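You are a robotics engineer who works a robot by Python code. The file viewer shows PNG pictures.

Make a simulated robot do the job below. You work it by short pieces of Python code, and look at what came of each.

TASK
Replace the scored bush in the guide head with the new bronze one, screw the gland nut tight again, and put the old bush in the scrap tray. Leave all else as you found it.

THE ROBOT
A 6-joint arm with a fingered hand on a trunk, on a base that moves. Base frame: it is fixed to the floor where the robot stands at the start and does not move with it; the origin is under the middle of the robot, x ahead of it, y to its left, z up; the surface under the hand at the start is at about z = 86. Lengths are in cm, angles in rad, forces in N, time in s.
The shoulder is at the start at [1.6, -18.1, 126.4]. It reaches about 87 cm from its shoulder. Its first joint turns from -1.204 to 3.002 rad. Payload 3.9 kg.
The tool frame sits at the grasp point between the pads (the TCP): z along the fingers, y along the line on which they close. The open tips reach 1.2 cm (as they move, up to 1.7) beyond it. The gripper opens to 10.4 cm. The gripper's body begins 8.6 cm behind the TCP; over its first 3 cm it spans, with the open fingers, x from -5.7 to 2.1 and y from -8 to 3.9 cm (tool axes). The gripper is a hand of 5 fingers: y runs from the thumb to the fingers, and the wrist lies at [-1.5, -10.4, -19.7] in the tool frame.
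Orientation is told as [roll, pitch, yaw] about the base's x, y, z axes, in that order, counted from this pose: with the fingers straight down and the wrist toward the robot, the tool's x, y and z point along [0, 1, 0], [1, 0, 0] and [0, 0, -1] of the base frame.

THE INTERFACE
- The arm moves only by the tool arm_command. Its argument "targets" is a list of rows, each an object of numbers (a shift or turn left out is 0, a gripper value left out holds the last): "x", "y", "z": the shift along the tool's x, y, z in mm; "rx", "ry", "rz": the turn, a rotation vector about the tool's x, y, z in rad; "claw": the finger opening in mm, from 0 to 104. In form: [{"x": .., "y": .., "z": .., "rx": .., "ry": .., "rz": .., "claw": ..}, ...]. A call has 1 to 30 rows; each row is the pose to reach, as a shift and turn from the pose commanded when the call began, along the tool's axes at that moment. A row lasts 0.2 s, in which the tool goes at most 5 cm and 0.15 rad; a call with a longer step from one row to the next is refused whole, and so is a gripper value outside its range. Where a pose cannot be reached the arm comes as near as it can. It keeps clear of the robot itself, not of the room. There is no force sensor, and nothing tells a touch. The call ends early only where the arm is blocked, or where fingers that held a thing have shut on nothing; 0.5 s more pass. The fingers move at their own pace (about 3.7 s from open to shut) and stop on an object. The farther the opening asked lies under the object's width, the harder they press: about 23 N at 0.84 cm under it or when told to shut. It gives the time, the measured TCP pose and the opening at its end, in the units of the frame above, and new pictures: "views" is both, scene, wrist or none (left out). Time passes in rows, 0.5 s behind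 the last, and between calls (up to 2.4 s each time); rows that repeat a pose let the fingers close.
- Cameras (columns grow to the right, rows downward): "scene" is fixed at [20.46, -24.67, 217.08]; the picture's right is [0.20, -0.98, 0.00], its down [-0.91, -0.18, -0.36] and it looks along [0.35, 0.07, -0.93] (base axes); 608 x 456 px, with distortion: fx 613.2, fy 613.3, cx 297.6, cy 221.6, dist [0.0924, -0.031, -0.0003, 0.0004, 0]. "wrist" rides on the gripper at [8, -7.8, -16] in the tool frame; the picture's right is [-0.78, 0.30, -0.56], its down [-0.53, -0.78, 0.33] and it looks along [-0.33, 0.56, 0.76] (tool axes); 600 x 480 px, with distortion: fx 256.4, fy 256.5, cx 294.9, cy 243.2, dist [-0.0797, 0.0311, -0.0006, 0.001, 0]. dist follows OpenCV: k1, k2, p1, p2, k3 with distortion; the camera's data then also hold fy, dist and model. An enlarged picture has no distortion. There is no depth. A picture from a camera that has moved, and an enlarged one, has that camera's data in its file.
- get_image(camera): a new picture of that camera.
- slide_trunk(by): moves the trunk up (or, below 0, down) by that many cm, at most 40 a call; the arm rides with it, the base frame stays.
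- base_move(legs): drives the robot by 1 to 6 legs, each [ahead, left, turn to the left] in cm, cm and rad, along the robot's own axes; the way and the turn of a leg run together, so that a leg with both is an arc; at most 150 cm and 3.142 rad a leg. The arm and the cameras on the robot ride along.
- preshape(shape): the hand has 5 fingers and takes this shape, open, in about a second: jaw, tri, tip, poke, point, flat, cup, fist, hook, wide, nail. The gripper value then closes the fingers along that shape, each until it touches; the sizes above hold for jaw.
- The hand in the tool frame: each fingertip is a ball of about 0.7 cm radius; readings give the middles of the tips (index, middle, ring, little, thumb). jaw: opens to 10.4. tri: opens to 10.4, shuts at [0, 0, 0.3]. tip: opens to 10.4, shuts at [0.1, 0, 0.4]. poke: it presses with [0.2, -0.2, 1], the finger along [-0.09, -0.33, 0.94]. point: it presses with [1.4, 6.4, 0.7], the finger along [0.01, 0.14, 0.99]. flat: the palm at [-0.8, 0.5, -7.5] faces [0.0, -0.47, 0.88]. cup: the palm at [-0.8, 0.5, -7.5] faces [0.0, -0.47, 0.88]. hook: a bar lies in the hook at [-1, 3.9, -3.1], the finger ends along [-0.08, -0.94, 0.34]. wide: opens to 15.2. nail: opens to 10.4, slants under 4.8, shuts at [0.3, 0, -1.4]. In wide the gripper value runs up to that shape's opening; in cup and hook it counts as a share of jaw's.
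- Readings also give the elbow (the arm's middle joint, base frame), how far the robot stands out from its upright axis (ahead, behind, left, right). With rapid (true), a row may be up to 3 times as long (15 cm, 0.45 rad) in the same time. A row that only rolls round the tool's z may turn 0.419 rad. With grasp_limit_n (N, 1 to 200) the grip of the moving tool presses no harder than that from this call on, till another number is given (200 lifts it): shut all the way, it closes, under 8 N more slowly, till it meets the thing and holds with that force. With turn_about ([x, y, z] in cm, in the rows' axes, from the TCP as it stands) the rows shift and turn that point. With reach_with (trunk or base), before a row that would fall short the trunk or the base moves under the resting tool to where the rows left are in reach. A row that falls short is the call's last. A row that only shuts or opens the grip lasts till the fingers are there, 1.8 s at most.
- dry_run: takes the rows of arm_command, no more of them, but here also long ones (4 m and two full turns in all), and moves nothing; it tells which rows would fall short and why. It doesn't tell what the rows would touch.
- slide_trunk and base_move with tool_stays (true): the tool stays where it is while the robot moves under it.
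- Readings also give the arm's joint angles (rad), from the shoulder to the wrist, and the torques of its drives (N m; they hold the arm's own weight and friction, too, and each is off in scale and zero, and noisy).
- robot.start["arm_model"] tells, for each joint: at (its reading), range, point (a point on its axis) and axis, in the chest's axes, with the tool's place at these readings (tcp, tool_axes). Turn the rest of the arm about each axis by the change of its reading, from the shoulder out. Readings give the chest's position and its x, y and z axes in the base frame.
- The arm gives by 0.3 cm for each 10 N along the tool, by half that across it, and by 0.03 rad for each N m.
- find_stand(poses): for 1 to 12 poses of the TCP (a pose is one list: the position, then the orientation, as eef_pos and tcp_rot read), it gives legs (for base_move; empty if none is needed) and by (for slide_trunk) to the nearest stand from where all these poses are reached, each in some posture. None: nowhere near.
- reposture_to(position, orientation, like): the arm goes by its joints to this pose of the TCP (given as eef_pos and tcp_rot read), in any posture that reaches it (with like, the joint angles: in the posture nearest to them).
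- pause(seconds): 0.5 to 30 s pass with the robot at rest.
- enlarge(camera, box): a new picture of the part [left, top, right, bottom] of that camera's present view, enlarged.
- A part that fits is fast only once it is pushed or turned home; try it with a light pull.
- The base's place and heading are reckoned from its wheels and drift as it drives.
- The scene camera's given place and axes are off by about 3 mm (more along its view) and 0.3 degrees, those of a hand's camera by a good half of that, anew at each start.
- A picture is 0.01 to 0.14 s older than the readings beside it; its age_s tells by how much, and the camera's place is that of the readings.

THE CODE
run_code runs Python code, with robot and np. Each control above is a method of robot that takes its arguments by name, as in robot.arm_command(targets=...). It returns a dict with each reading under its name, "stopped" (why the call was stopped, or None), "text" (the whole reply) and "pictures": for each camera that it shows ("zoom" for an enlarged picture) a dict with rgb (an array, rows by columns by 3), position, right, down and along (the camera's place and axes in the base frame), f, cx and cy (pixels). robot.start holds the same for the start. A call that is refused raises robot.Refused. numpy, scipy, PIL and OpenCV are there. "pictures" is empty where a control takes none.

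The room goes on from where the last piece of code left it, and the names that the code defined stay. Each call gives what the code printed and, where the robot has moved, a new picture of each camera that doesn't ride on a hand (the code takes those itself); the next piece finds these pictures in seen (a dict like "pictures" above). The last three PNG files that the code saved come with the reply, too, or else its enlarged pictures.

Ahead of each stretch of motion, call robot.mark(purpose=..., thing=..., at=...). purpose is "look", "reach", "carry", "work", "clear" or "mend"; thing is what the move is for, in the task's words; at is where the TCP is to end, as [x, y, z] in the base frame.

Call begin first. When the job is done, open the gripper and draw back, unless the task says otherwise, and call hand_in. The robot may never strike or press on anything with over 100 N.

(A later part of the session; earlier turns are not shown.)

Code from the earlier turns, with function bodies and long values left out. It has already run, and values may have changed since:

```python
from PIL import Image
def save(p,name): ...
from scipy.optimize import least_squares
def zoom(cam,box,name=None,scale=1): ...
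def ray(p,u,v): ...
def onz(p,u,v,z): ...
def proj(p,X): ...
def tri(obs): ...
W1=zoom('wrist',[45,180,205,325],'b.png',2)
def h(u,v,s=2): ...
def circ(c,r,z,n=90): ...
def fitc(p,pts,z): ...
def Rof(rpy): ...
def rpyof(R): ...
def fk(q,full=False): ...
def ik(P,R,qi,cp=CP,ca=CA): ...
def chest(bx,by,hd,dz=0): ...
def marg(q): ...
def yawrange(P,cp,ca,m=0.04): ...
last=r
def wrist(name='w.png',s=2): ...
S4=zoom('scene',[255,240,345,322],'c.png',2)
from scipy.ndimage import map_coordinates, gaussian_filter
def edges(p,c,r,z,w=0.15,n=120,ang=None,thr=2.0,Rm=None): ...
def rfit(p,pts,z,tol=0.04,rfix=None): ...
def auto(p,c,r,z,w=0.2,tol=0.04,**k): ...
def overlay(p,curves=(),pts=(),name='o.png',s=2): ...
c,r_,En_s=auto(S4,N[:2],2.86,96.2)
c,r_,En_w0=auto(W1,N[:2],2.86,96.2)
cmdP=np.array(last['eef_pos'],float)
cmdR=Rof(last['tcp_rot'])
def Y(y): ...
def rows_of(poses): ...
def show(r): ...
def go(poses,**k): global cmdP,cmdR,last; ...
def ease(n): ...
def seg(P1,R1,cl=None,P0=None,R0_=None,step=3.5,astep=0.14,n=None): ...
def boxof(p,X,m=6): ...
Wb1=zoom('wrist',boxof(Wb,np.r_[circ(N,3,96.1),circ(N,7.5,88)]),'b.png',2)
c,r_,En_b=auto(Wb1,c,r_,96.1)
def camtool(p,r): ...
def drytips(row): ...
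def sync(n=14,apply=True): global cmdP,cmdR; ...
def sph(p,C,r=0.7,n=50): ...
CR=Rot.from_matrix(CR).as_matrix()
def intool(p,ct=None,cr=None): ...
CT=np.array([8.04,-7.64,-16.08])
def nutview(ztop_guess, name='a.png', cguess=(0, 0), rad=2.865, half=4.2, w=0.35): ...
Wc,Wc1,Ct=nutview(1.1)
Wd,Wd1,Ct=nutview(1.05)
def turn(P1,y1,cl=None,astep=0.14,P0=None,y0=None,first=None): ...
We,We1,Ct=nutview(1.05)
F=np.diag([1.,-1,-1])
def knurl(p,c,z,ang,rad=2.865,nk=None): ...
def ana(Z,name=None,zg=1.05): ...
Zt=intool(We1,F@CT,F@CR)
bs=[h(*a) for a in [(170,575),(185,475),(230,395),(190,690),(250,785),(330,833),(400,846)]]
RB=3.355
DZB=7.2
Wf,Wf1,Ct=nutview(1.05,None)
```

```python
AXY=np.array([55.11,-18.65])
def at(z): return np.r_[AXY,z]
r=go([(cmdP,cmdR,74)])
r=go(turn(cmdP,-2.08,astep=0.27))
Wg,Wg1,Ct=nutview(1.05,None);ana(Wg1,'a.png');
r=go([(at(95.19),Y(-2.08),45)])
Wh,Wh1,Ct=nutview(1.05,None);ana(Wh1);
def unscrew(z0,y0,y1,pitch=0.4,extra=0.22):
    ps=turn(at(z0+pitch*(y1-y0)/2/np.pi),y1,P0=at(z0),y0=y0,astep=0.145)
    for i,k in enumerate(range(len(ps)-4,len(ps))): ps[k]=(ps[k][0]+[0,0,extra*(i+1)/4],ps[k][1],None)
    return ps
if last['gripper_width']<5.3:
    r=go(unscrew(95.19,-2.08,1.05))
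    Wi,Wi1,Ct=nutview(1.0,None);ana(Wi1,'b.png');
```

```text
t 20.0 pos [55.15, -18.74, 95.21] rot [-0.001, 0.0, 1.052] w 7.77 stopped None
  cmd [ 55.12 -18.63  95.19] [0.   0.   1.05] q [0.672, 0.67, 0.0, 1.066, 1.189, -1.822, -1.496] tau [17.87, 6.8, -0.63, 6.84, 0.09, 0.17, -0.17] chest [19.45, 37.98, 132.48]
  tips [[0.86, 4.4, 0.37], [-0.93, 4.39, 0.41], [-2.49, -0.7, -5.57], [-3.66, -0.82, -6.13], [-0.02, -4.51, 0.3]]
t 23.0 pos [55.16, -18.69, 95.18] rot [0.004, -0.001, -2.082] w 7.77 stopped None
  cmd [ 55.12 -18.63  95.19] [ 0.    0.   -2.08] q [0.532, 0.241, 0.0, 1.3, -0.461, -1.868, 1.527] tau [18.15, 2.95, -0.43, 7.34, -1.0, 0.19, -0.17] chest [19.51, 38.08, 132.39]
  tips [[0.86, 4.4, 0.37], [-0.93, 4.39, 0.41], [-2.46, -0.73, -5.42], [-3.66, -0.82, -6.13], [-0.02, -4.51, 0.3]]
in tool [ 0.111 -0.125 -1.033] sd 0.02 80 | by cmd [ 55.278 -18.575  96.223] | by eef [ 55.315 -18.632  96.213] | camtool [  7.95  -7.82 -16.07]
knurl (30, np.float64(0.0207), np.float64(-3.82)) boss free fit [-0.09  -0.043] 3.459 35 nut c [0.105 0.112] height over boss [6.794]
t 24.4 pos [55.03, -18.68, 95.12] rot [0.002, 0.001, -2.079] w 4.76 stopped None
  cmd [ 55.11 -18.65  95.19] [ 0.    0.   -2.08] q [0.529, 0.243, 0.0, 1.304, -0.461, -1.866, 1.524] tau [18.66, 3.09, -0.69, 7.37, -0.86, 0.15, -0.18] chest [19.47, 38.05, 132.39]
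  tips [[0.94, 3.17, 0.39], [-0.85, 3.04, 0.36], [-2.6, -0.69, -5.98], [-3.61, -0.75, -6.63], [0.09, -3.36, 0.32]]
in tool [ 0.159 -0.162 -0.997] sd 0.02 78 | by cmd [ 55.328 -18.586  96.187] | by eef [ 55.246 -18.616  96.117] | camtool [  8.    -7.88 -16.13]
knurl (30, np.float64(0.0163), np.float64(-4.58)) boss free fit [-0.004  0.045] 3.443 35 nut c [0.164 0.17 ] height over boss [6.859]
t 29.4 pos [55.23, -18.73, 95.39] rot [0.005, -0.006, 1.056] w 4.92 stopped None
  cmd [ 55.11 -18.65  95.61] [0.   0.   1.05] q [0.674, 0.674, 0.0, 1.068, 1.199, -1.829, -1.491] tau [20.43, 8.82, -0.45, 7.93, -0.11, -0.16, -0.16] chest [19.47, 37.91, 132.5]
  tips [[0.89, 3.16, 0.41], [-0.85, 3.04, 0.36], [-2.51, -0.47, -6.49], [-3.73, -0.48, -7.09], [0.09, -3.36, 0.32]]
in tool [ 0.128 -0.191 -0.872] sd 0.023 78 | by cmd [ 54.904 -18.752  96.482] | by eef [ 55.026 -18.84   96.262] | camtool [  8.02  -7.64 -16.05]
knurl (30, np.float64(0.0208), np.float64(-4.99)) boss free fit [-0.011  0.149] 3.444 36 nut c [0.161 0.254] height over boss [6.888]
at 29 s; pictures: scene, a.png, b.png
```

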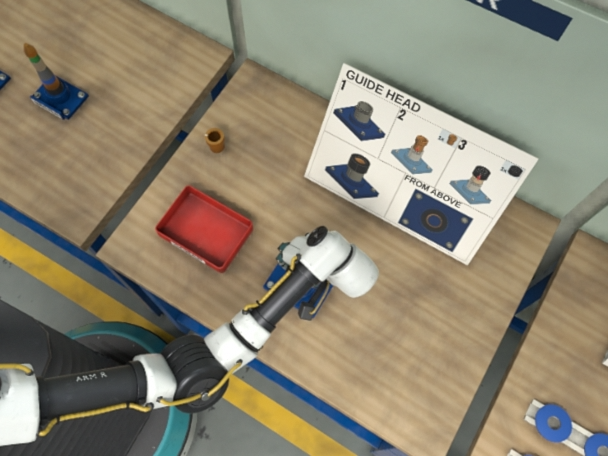

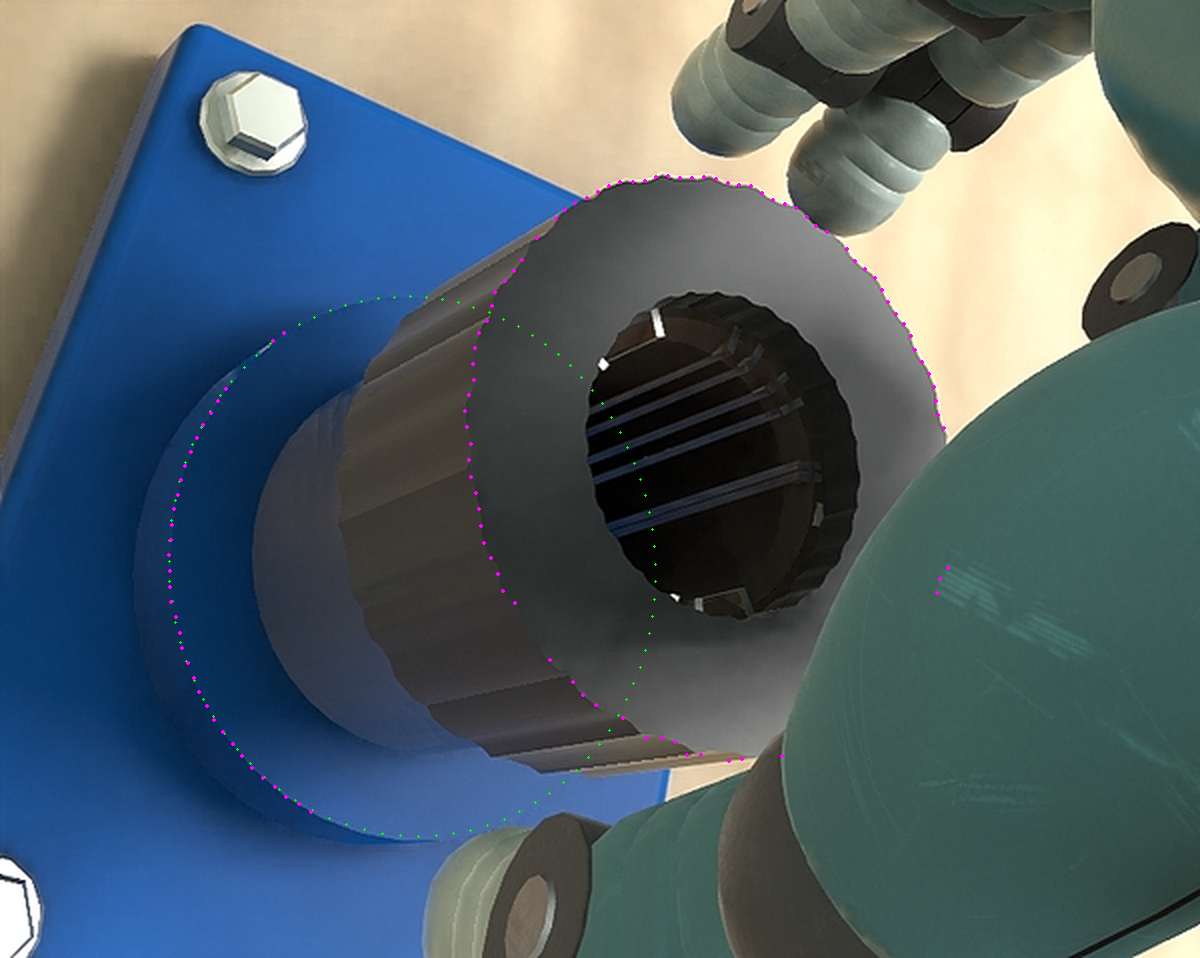

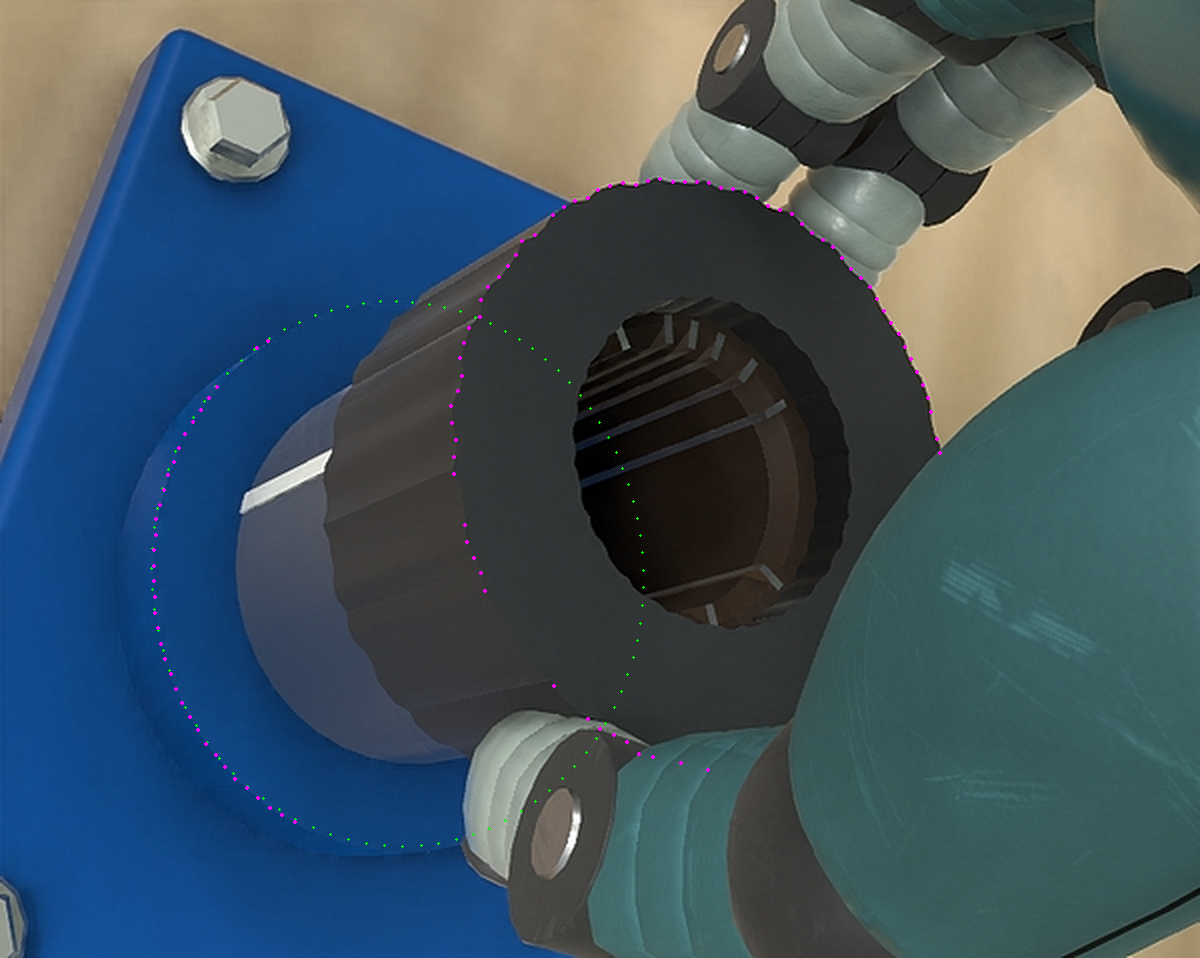

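```python
def gap(Z,zg=1.0,plot=False):
    Zt=intool(Z,F@CT,F@CR)
    c,r_,E=auto(Zt,(0,0),2.865,zg,w=0.35);zc=-CT[2];z=zc-(zc-zg)*2.865/r_;c,_,_=fitc(Zt,E,z)
    ci,ri,Ei=auto(Zt,c,1.6,z,w=0.15,thr=0.8)
    # unwrap onto cylinder r=1.3
    T=np.radians(np.arange(165,285,0.5));D=np.arange(-0.8,2.0,0.005)
    X=np.stack([ci[0]+1.3*np.cos(T)[None]+0*D[:,None],ci[1]+1.3*np.sin(T)[None]+0*D[:,None],z-D[:,None]+0*T[None]],-1)
    uv=proj(Zt,X.reshape(-1,3))
    im=np.stack([map_coordinates(Z['rgb'][...,k].astype(float),[uv[:,1],uv[:,0]],order=1) for k in range(3)],-1).reshape(len(D),len(T),3)
    pr=np.median(im[:,90:150],1);g=np.linalg.norm(np.gradient(gaussian_filter(pr,(3,0)),axis=0),axis=1)
    from scipy.signal import find_peaks
    pk,_=find_peaks(g,height=g.max()*0.2,distance=12)
    print('ri',round(ri,3),[(round(D[i],3).item(),round(g[i],1).item()) for i in pk])
    return np.clip(im*2.5,0,255).astype(np.uint8)
Image.fromarray(np.concatenate([gap(Z) for Z in (Wd1,We1,Wf1,Wh1,Wi1)],1)).save('a.png')
```

```text
ri 1.625 [(-0.375, 11.3)]
ri 1.629 [(-0.395, 5.3), (0.2, 3.0), (0.34, 1.5), (0.865, 3.5)]
ri 1.63 [(-0.4, 4.5), (0.185, 1.3), (0.39, 2.7), (0.91, 3.3)]
ri 1.62 [(-0.39, 10.4)]
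ri 1.626 [(-0.405, 4.5), (0.185, 1.2), (0.485, 2.4), (1.005, 3.2)]
at 29 s; pictures: a.png
```

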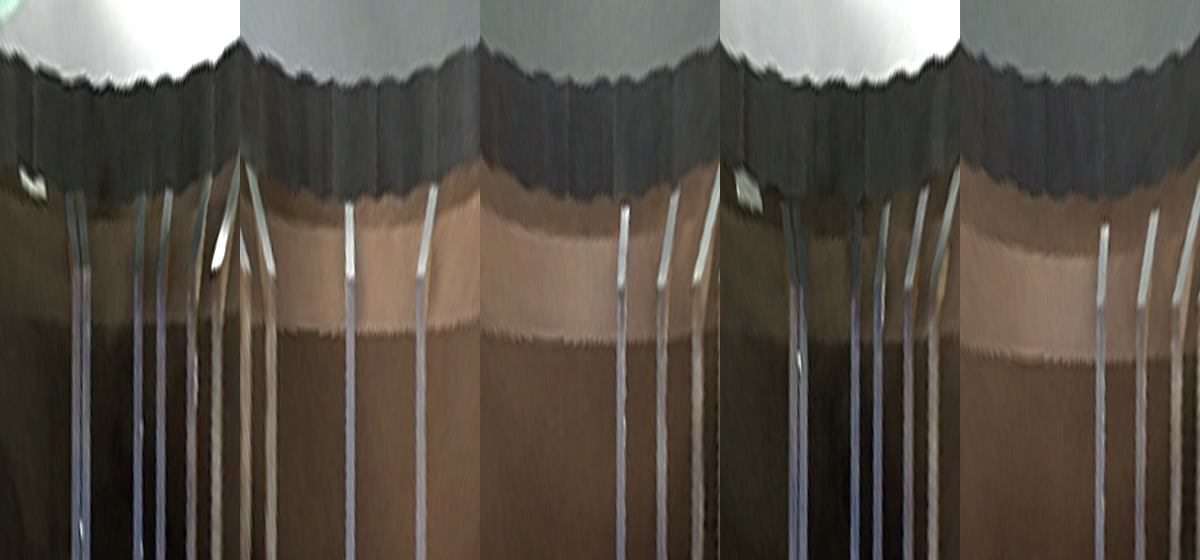

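```python
ROT=351.0
def stroke_off():
    global ROT,Wk,Wk1
    z0=95.0+0.2*ROT/360
    r=go([(cmdP,cmdR,72)])
    r=go(turn(at(z0),-2.08,astep=0.27))
    if r['stopped']: return
    r=go([(at(z0),Y(-2.08),45)])
    Wh,Wh1,Ct=nutview(1.05,None);k0=ana(Wh1)
    if r['stopped'] or not 4.4<last['gripper_width']<5.3: return
    r=go(unscrew(z0,-2.08,1.05,pitch=0.2,extra=0.25))
    Wk,Wk1,Ct=nutview(1.0,None);k1=ana(Wk1,'a.png');im=gap(Wk1)
    ROT+=179.3+((k1[2]-k0[2]+6)%12-6)
    print('ROT',ROT,'gap expected',0.813+0.2*ROT/360)
stroke_off()
```

```text
t 30.8 pos [55.04, -18.69, 95.56] rot [0.004, -0.001, 1.052] w 7.28 stopped None
  cmd [ 55.11 -18.65  95.61] [0.   0.   1.05] q [0.672, 0.675, 0.0, 1.073, 1.199, -1.831, -1.484] tau [17.38, 7.11, -0.88, 6.98, 0.18, 0.21, -0.15] chest [19.43, 38.04, 132.46]
  tips [[0.85, 4.31, 0.31], [-0.85, 4.25, 0.36], [-2.45, -0.65, -5.89], [-3.67, -0.7, -6.24], [-0.07, -4.38, 0.32]]
t 33.8 pos [55.05, -18.62, 95.3] rot [-0.001, -0.002, -2.085] w 7.27 stopped None
  cmd [ 55.11 -18.65  95.2 ] [ 0.    0.   -2.08] q [0.534, 0.241, 0.0, 1.299, -0.464, -1.871, 1.524] tau [18.33, 2.87, -0.83, 7.27, -0.98, 0.09, -0.18] chest [19.42, 38.13, 132.45]
  tips [[0.85, 4.31, 0.31], [-0.85, 4.25, 0.36], [-2.48, -0.78, -5.51], [-3.55, -0.78, -6.23], [-0.07, -4.38, 0.32]]
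t 35.0 pos [55.08, -18.63, 95.29] rot [-0.003, 0.0, -2.081] w 4.76 stopped None
  cmd [ 55.11 -18.65  95.2 ] [ 0.    0.   -2.08] q [0.536, 0.241, 0.0, 1.297, -0.463, -1.869, 1.52] tau [18.43, 3.68, -0.7, 7.7, -0.94, 0.2, -0.2] chest [19.39, 38.13, 132.45]
  tips [[0.91, 3.19, 0.4], [-0.85, 3.22, 0.4], [-2.53, -0.77, -6.02], [-3.58, -0.77, -6.75], [0.05, -3.28, 0.29]]
in tool [ 0.142 -0.11  -1.002] sd 0.023 83 | by cmd [ 55.288 -18.623  96.197] | by eef [ 55.26  -18.605  96.291] | camtool [  8.02  -7.88 -15.99]
knurl (30, np.float64(0.0157), np.float64(-5.81)) boss free fit [0.055 0.035] 3.427 34 nut c [0.142 0.109] height over boss [7.096]
t 40.0 pos [55.19, -18.74, 95.4] rot [0.0, -0.002, 1.053] w 4.95 stopped None
  cmd [ 55.11 -18.65  95.54] [0.   0.   1.05] q [0.665, 0.677, 0.0, 1.082, 1.203, -1.824, -1.485] tau [18.7, 8.26, -0.7, 7.69, 0.21, -0.16, -0.12] chest [19.52, 37.84, 132.45]
  tips [[0.91, 3.19, 0.4], [-0.85, 3.22, 0.4], [-2.51, -0.44, -6.49], [-3.68, -0.7, -6.98], [0.05, -3.28, 0.29]]
in tool [ 0.164 -0.107 -0.967] sd 0.021 78 | by cmd [ 54.915 -18.661  96.511] | by eef [ 54.994 -18.753  96.366] | camtool [  8.07  -7.75 -16.09]
knurl (30, np.float64(0.0196), np.float64(5.57)) boss free fit [0.052 0.038] 3.448 34 nut c [0.156 0.097] height over boss [7.16]
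ri 1.621 [(-0.39, 4.8), (0.2, 1.4), (0.595, 2.6), (1.115, 3.2)]
ROT 529.6800000000001 gap expected 1.1072666666666666
at 40 s; pictures: scene, a.png
```

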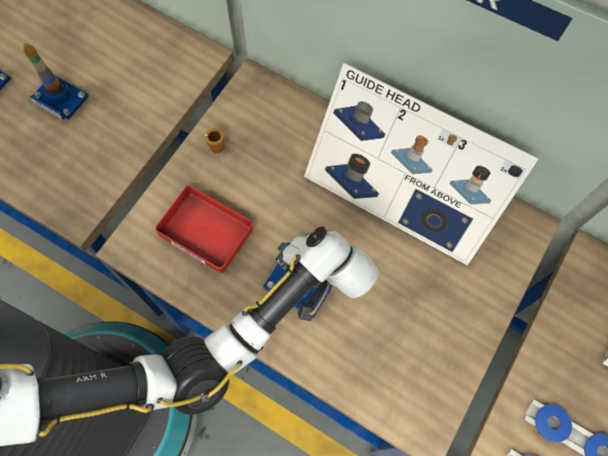

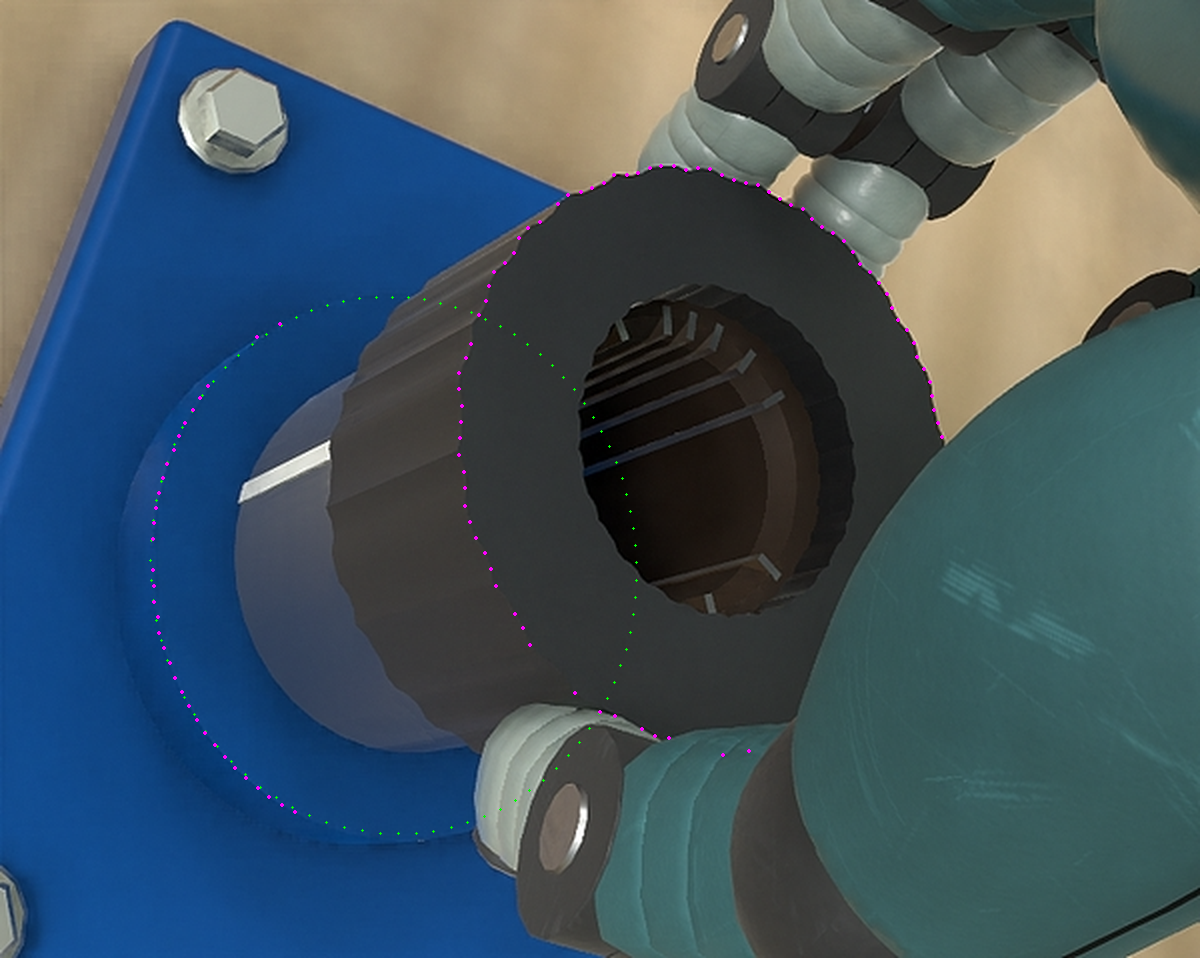

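```python
stroke_off()
```

```text
t 41.3 pos [55.02, -18.81, 95.52] rot [-0.003, 0.002, 1.052] w 7.33 stopped None
  cmd [ 55.11 -18.65  95.54] [0.   0.   1.05] q [0.668, 0.677, 0.0, 1.08, 1.197, -1.826, -1.484] tau [17.13, 7.31, -0.78, 6.88, 0.16, 0.24, -0.15] chest [19.42, 38.02, 132.52]
  tips [[0.94, 4.37, 0.41], [-0.94, 4.32, 0.4], [-2.46, -0.62, -5.78], [-3.6, -0.82, -6.33], [-0.06, -4.37, 0.28]]
t 44.4 pos [55.13, -18.73, 95.32] rot [0.002, -0.001, -2.084] w 7.3 stopped None
  cmd [ 55.11 -18.65  95.29] [ 0.    0.   -2.08] q [0.534, 0.241, 0.0, 1.304, -0.463, -1.873, 1.525] tau [17.35, 3.34, -0.65, 7.77, -0.81, 0.17, -0.24] chest [19.53, 38.04, 132.43]
  tips [[0.94, 4.37, 0.41], [-0.94, 4.32, 0.4], [-2.55, -0.74, -5.52], [-3.66, -0.81, -6.13], [-0.06, -4.37, 0.28]]
t 45.8 pos [54.97, -18.6, 95.35] rot [0.0, -0.003, -2.08] w 4.77 stopped None
  cmd [ 55.11 -18.65  95.29] [ 0.    0.   -2.08] q [0.534, 0.241, 0.0, 1.302, -0.463, -1.871, 1.522] tau [19.0, 2.47, -0.84, 7.47, -0.86, 0.19, -0.19] chest [19.5, 37.99, 132.43]
  tips [[0.98, 3.21, 0.4], [-0.93, 3.16, 0.38], [-2.53, -0.7, -6.07], [-3.59, -0.77, -6.67], [-0.05, -3.29, 0.29]]
in tool [ 0.159 -0.143 -1.053] sd 0.02 86 | by cmd [ 55.319 -18.603  96.347] | by eef [ 55.18  -18.55   96.403] | camtool [  8.16  -7.82 -16.08]
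knurl (30, np.float64(0.0172), np.float64(5.53)) boss free fit [0.047 0.078] 3.437 35 nut c [0.161 0.143] height over boss [7.083]
t 50.8 pos [55.24, -18.67, 95.54] rot [0.005, -0.005, 1.053] w 4.87 stopped None
  cmd [ 55.11 -18.65  95.64] [0.   0.   1.05] q [0.67, 0.675, 0.0, 1.075, 1.203, -1.829, -1.485] tau [18.74, 7.78, -0.93, 7.09, 0.07, -0.33, -0.07] chest [19.5, 37.85, 132.38]
  tips [[0.94, 3.05, 0.33], [-0.88, 3.13, 0.38], [-2.44, -0.51, -6.63], [-3.7, -0.65, -6.96], [0.01, -3.48, 0.24]]
in tool [ 0.113 -0.19  -0.954] sd 0.02 83 | by cmd [ 54.917 -18.759  96.597] | by eef [ 55.05  -18.786  96.493] | camtool [  8.13  -7.85 -15.97]
knurl (30, np.float64(0.0203), np.float64(5.35)) boss free fit [0.015 0.188] 3.43 32 nut c [0.115 0.195] height over boss [7.218]
ri 1.627 [(-0.4, 4.5), (0.2, 1.0), (0.68, 2.3), (1.205, 2.8)]
ROT 708.8000000000001 gap expected 1.2067777777777777
at 51 s; pictures: scene, a.png
```

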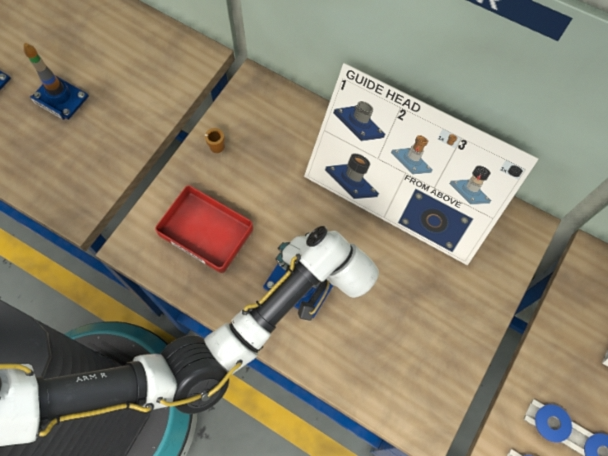

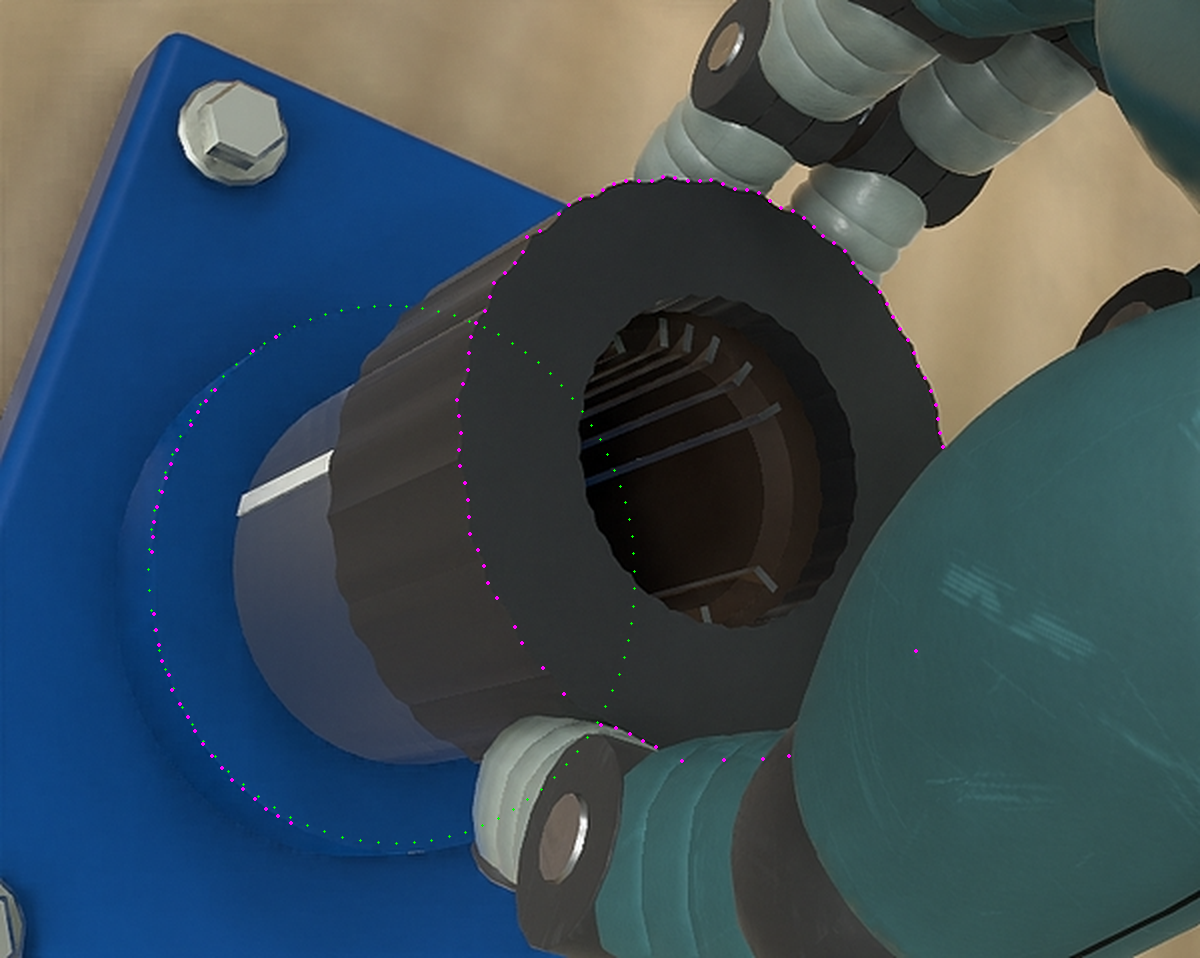

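```python
stroke_off()
```

```text
t 52.2 pos [55.01, -18.64, 95.79] rot [0.006, -0.001, 1.052] w 7.32 stopped None
  cmd [ 55.11 -18.65  95.64] [0.   0.   1.05] q [0.674, 0.674, 0.0, 1.075, 1.197, -1.833, -1.48] tau [17.17, 7.27, -0.79, 6.92, 0.16, 0.27, -0.17] chest [19.45, 37.84, 132.52]
  tips [[0.89, 4.37, 0.43], [-0.95, 4.33, 0.42], [-2.48, -0.69, -5.81], [-3.68, -0.85, -6.26], [0.02, -4.35, 0.27]]
t 55.3 pos [55.08, -18.82, 95.43] rot [0.002, -0.003, -2.08] w 7.32 stopped None
  cmd [ 55.11 -18.65  95.39] [ 0.    0.   -2.08] q [0.532, 0.243, 0.0, 1.307, -0.461, -1.871, 1.522] tau [18.32, 2.62, -0.7, 7.37, -0.94, 0.27, -0.18] chest [19.6, 38.04, 132.54]
  tips [[0.89, 4.37, 0.43], [-0.91, 4.4, 0.44], [-2.46, -0.77, -5.59], [-3.64, -0.78, -6.26], [0.02, -4.35, 0.27]]
t 56.7 pos [55.07, -18.75, 95.44] rot [0.002, 0.001, -2.078] w 4.68 stopped None
  cmd [ 55.11 -18.65  95.39] [ 0.    0.   -2.08] q [0.534, 0.243, 0.0, 1.304, -0.459, -1.869, 1.52] tau [18.76, 4.27, -0.69, 7.48, -1.22, 0.32, -0.17] chest [19.6, 38.07, 132.54]
  tips [[0.86, 3.28, 0.45], [-0.86, 3.16, 0.42], [-2.46, -0.63, -6.27], [-3.59, -0.78, -6.73], [0.0, -3.45, 0.3]]
in tool [ 0.105 -0.117 -1.031] sd 0.021 86 | by cmd [ 55.259 -18.599  96.425] | by eef [ 55.216 -18.699  96.472] | camtool [  7.98  -7.75 -16.02]
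knurl (30, np.float64(0.0153), np.float64(4.76)) boss free fit [0.04  0.113] 3.43 37 nut c [0.123 0.163] height over boss [7.165]
t 61.7 pos [55.1, -18.9, 95.42] rot [-0.002, -0.002, 1.057] w 4.97 stopped None
  cmd [ 55.11 -18.65  95.74] [0.   0.   1.05] q [0.67, 0.677, 0.0, 1.075, 1.199, -1.827, -1.491] tau [19.88, 8.53, -0.81, 8.07, -0.12, 0.02, -0.14] chest [19.47, 38.03, 132.43]
  tips [[0.92, 3.18, 0.41], [-0.81, 3.29, 0.41], [-2.53, -0.48, -6.61], [-3.73, -0.46, -7.07], [0.02, -3.37, 0.33]]
in tool [ 0.146 -0.079 -1.045] sd 0.021 85 | by cmd [ 54.944 -18.646  96.788] | by eef [ 54.931 -18.898  96.464] | camtool [  7.97  -7.65 -16.09]
knurl (30, np.float64(0.0191), np.float64(4.29)) boss free fit [0.135 0.085] 3.404 32 nut c [0.148 0.083] height over boss [7.348]
ri 1.623 [(-0.39, 4.8), (0.79, 2.3), (1.31, 3.3)]
ROT 887.6300000000001 gap expected 1.3061277777777778
at 62 s; pictures: scene, a.png
```

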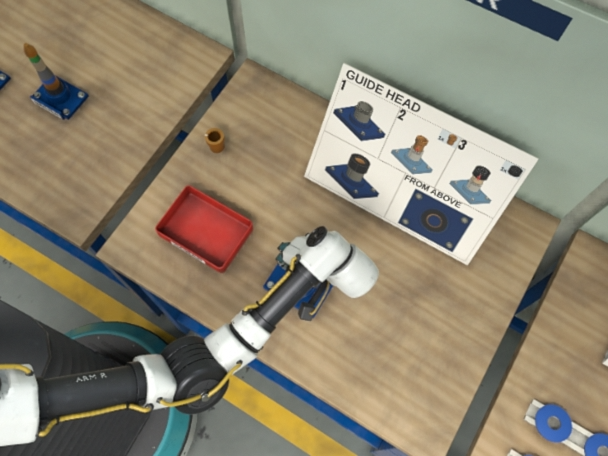

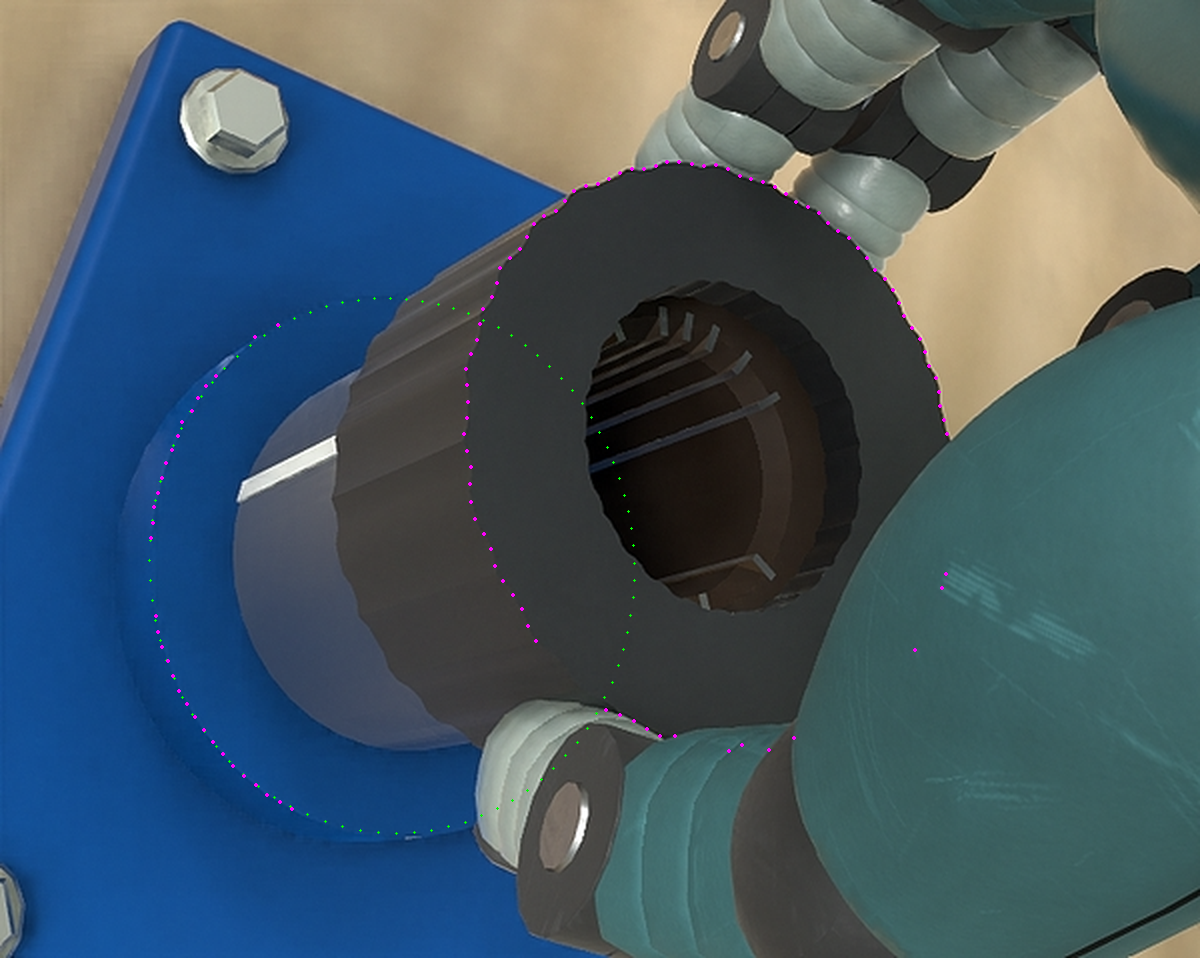

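```python
stroke_off()
```

```text
t 63.1 pos [55.03, -18.73, 95.68] rot [-0.002, 0.001, 1.052] w 7.34 stopped None
  cmd [ 55.11 -18.65  95.74] [0.   0.   1.05] q [0.674, 0.677, 0.0, 1.075, 1.197, -1.831, -1.487] tau [17.13, 6.64, -0.68, 7.06, 0.15, 0.23, -0.13] chest [19.5, 37.93, 132.46]
  tips [[0.85, 4.32, 0.4], [-0.88, 4.38, 0.42], [-2.45, -0.67, -5.81], [-3.61, -0.8, -6.2], [-0.01, -4.31, 0.34]]
t 66.2 pos [55.07, -18.73, 95.57] rot [-0.002, -0.004, -2.079] w 7.34 stopped None
  cmd [ 55.11 -18.65  95.49] [ 0.    0.   -2.08] q [0.538, 0.243, 0.0, 1.3, -0.463, -1.874, 1.515] tau [17.86, 2.98, -0.5, 7.73, -0.88, 0.23, -0.18] chest [19.47, 38.06, 132.37]
  tips [[0.85, 4.32, 0.4], [-0.88, 4.38, 0.42], [-2.54, -0.65, -5.54], [-3.61, -0.8, -6.2], [-0.01, -4.31, 0.34]]
t 67.6 pos [54.99, -18.61, 95.49] rot [-0.004, -0.003, -2.081] w 4.74 stopped None
  cmd [ 55.11 -18.65  95.49] [ 0.    0.   -2.08] q [0.539, 0.243, 0.0, 1.299, -0.463, -1.874, 1.517] tau [19.29, 3.6, -0.6, 7.68, -1.06, 0.27, -0.17] chest [19.46, 38.05, 132.37]
  tips [[0.85, 3.24, 0.39], [-0.89, 3.18, 0.41], [-2.48, -0.64, -6.18], [-3.65, -0.81, -6.69], [0.02, -3.3, 0.36]]
in tool [ 0.113 -0.143 -1.07 ] sd 0.022 87 | by cmd [ 55.278 -18.58   96.564] | by eef [ 55.164 -18.54   96.56 ] | camtool [  8.13  -7.73 -16.05]
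knurl (30, np.float64(0.017), np.float64(4.37)) boss free fit [0.099 0.152] 3.411 37 nut c [0.105 0.133] height over boss [7.421]
t 72.6 pos [55.21, -18.71, 95.63] rot [-0.002, -0.002, 1.049] w 4.89 stopped None
  cmd [ 55.11 -18.65  95.84] [0.   0.   1.05] q [0.663, 0.681, 0.0, 1.091, 1.208, -1.826, -1.478] tau [19.24, 8.48, -0.86, 8.15, 0.13, 0.0, -0.11] chest [19.54, 37.87, 132.46]
  tips [[0.85, 3.24, 0.39], [-0.89, 3.18, 0.41], [-2.42, -0.44, -6.61], [-3.71, -0.54, -7.02], [0.09, -3.37, 0.26]]
in tool [ 0.099 -0.111 -0.91 ] sd 0.024 80 | by cmd [ 54.969 -18.697  96.752] | by eef [ 55.066 -18.758  96.539] | camtool [  8.07  -7.74 -16.14]
knurl (30, np.float64(0.0193), np.float64(3.56)) boss free fit [0.095 0.152] 3.428 33 nut c [0.093 0.101] height over boss [7.577]
ri 1.632 [(-0.4, 4.9), (0.885, 2.3), (1.41, 3.1)]
ROT 1066.1200000000001 gap expected 1.4052888888888888
at 73 s; pictures: scene, a.png
```

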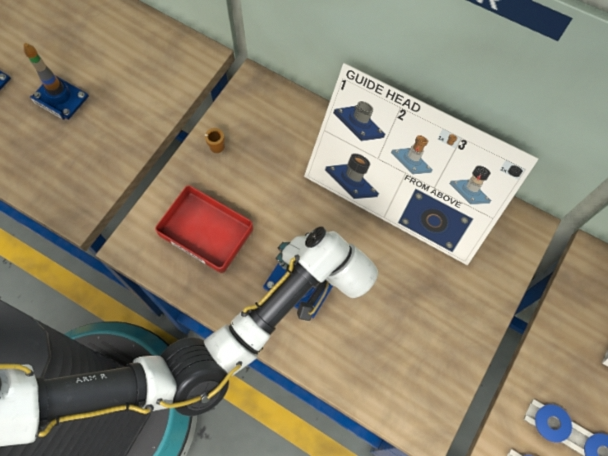

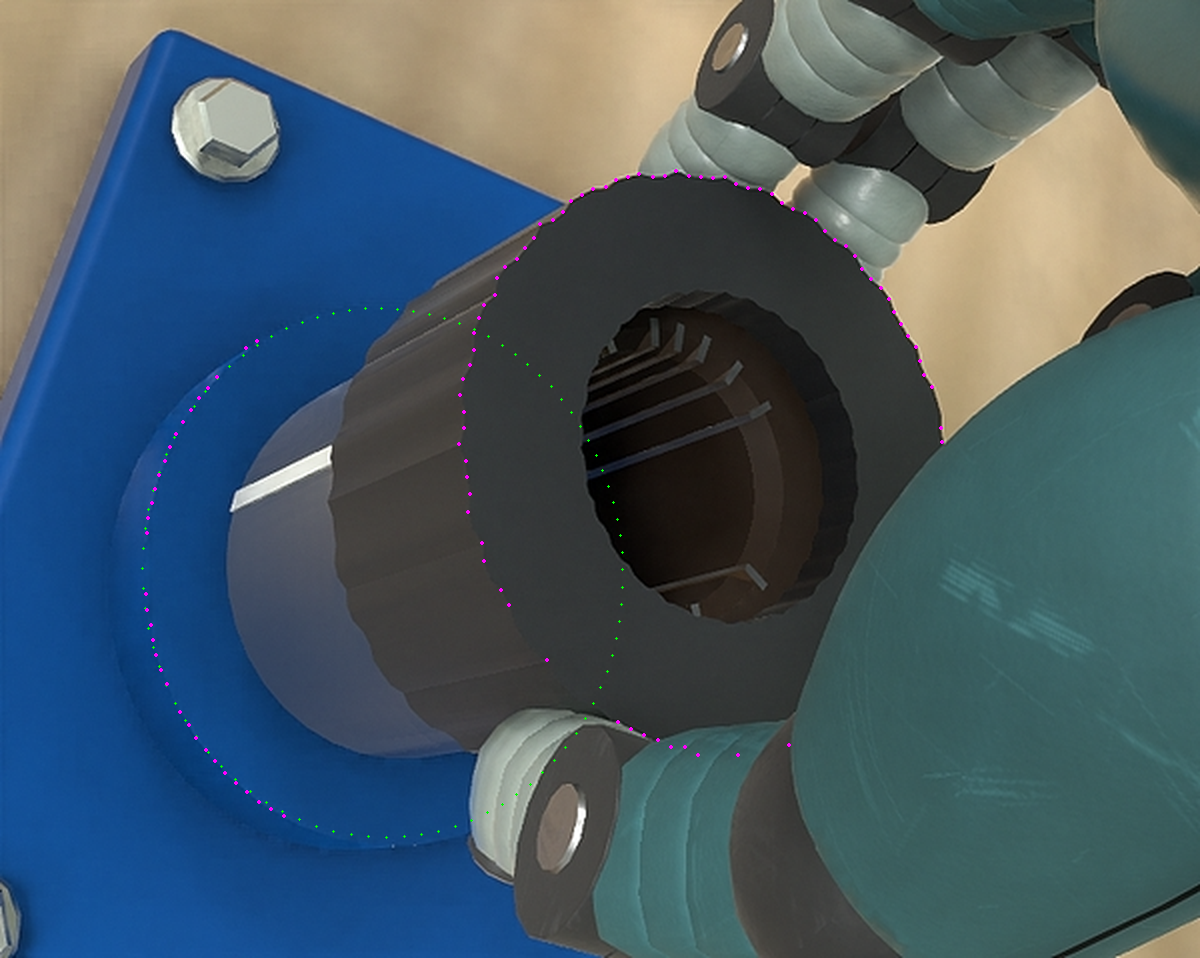

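```python
stroke_off()
```

```text
t 73.9 pos [55.08, -18.61, 95.77] rot [-0.002, 0.0, 1.049] w 7.44 stopped None
  cmd [ 55.11 -18.65  95.84] [0.   0.   1.05] q [0.668, 0.679, 0.0, 1.089, 1.204, -1.827, -1.477] tau [17.06, 6.75, -0.65, 6.96, 0.18, 0.25, -0.17] chest [19.41, 37.97, 132.43]
  tips [[0.92, 4.33, 0.44], [-0.86, 4.39, 0.5], [-2.53, -0.59, -5.78], [-3.73, -0.79, -6.29], [-0.07, -4.38, 0.25]]
t 77.1 pos [55.07, -18.59, 95.67] rot [-0.003, -0.003, -2.08] w 7.41 stopped None
  cmd [ 55.11 -18.65  95.59] [ 0.    0.   -2.08] q [0.538, 0.243, 0.0, 1.304, -0.464, -1.88, 1.515] tau [17.39, 2.65, -0.78, 7.65, -0.94, 0.2, -0.2] chest [19.45, 38.05, 132.33]
  tips [[0.92, 4.33, 0.44], [-0.86, 4.39, 0.5], [-2.44, -0.78, -5.62], [-3.68, -0.93, -6.2], [-0.07, -4.38, 0.25]]
t 78.2 pos [55.04, -18.75, 95.54] rot [-0.004, 0.001, -2.078] w 4.86 stopped None
  cmd [ 55.11 -18.65  95.59] [ 0.    0.   -2.08] q [0.538, 0.243, 0.0, 1.304, -0.463, -1.878, 1.513] tau [18.31, 3.88, -0.77, 7.98, -0.93, 0.23, -0.18] chest [19.45, 38.06, 132.33]
  tips [[0.88, 3.17, 0.37], [-0.87, 3.14, 0.37], [-2.48, -0.72, -6.04], [-3.54, -0.78, -6.63], [0.17, -3.23, 0.21]]
in tool [ 0.143 -0.041 -1.025] sd 0.02 81 | by cmd [ 55.255 -18.684  96.618] | by eef [ 55.188 -18.787  96.565] | camtool [  8.    -7.95 -16.04]
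knurl (30, np.float64(0.0186), np.float64(2.66)) boss free fit [0.171 0.087] 3.413 36 nut c [0.144 0.042] height over boss [7.561]
t 83.5 pos [55.11, -18.69, 95.87] rot [0.005, 0.003, 1.05] w 4.97 stopped None
  cmd [ 55.11 -18.65  95.94] [0.   0.   1.05] q [0.674, 0.677, 0.0, 1.082, 1.197, -1.834, -1.475] tau [19.1, 6.86, -0.86, 7.19, 0.18, 0.19, -0.14] chest [19.41, 37.93, 132.43]
  tips [[0.88, 3.17, 0.37], [-0.87, 3.14, 0.37], [-2.57, -0.45, -6.48], [-3.62, -0.63, -7.07], [0.14, -3.4, 0.26]]
in tool [ 0.147 -0.089 -0.978] sd 0.019 82 | by cmd [ 54.938 -18.654  96.92 ] | by eef [ 54.944 -18.694  96.849] | camtool [  7.98  -7.78 -16.13]
knurl (30, np.float64(0.018), np.float64(2.37)) boss free fit [0.151 0.195] 3.35 33 nut c [0.139 0.077] height over boss [7.458]
ri 1.626 [(-0.39, 4.1), (0.23, 1.9), (1.02, 2.0), (1.55, 2.7)]
ROT 1245.13 gap expected 1.5047388888888888
at 83 s; pictures: scene, a.png
```

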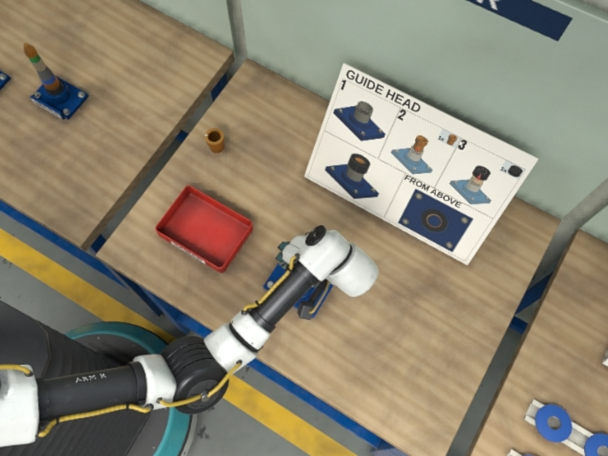

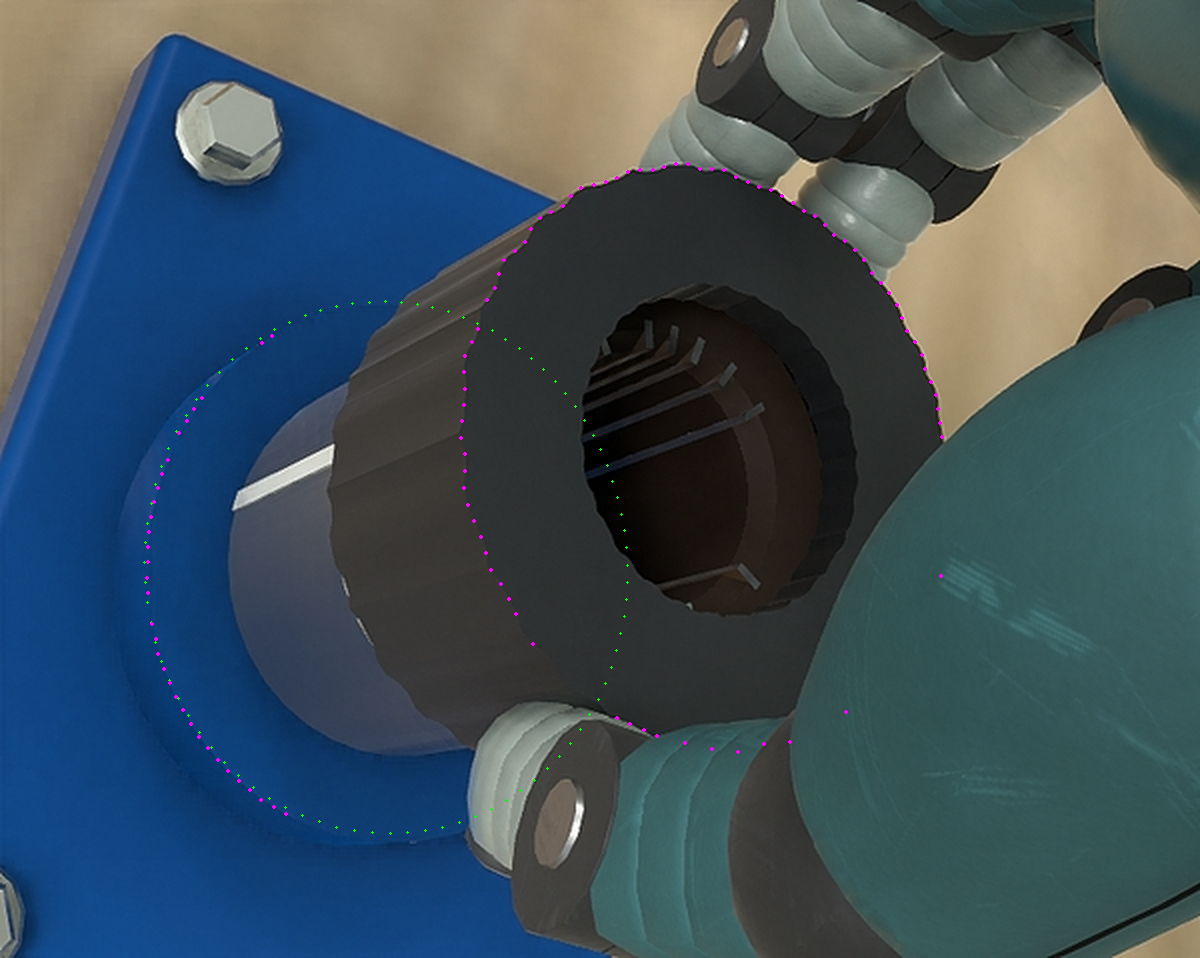

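```python
NUTPARK=np.array([56.0,-8.0])
robot.mark(purpose='carry',thing='gland nut',at=[48.0,-5.0,88.4])
Wfree1=Wk1
r=go(seg(at(96.45),Y(1.0),n=2))
Wl,Wl1,Ct=nutview(1.0,'a.png');im=gap(Wl1)
```

```text
t 84.3 pos [55.2, -18.76, 96.41] rot [0.007, -0.002, 1.0] w 4.92 stopped None
  cmd [ 55.11 -18.65  96.45] [0. 0. 1.] q [0.649, 0.693, 0.0, 1.129, 1.225, -1.81, -1.405] tau [19.25, 7.32, -0.75, 7.78, 0.23, 0.19, -0.12] chest [19.42, 37.92, 132.43]
  tips [[0.88, 3.17, 0.37], [-1.02, 3.22, 0.39], [-2.57, -0.45, -6.48], [-3.62, -0.63, -7.07], [0.14, -3.4, 0.26]]
in tool [ 0.248  0.094 -1.173] sd 0.02 26 | by cmd [ 54.952 -18.437  97.623] | by eef [ 55.048 -18.553  97.585] | camtool [  8.01  -7.64 -16.04]
ri 1.556 [(-0.775, 19.1), (0.655, 4.1)]
at 84 s; pictures: scene, a.png
```

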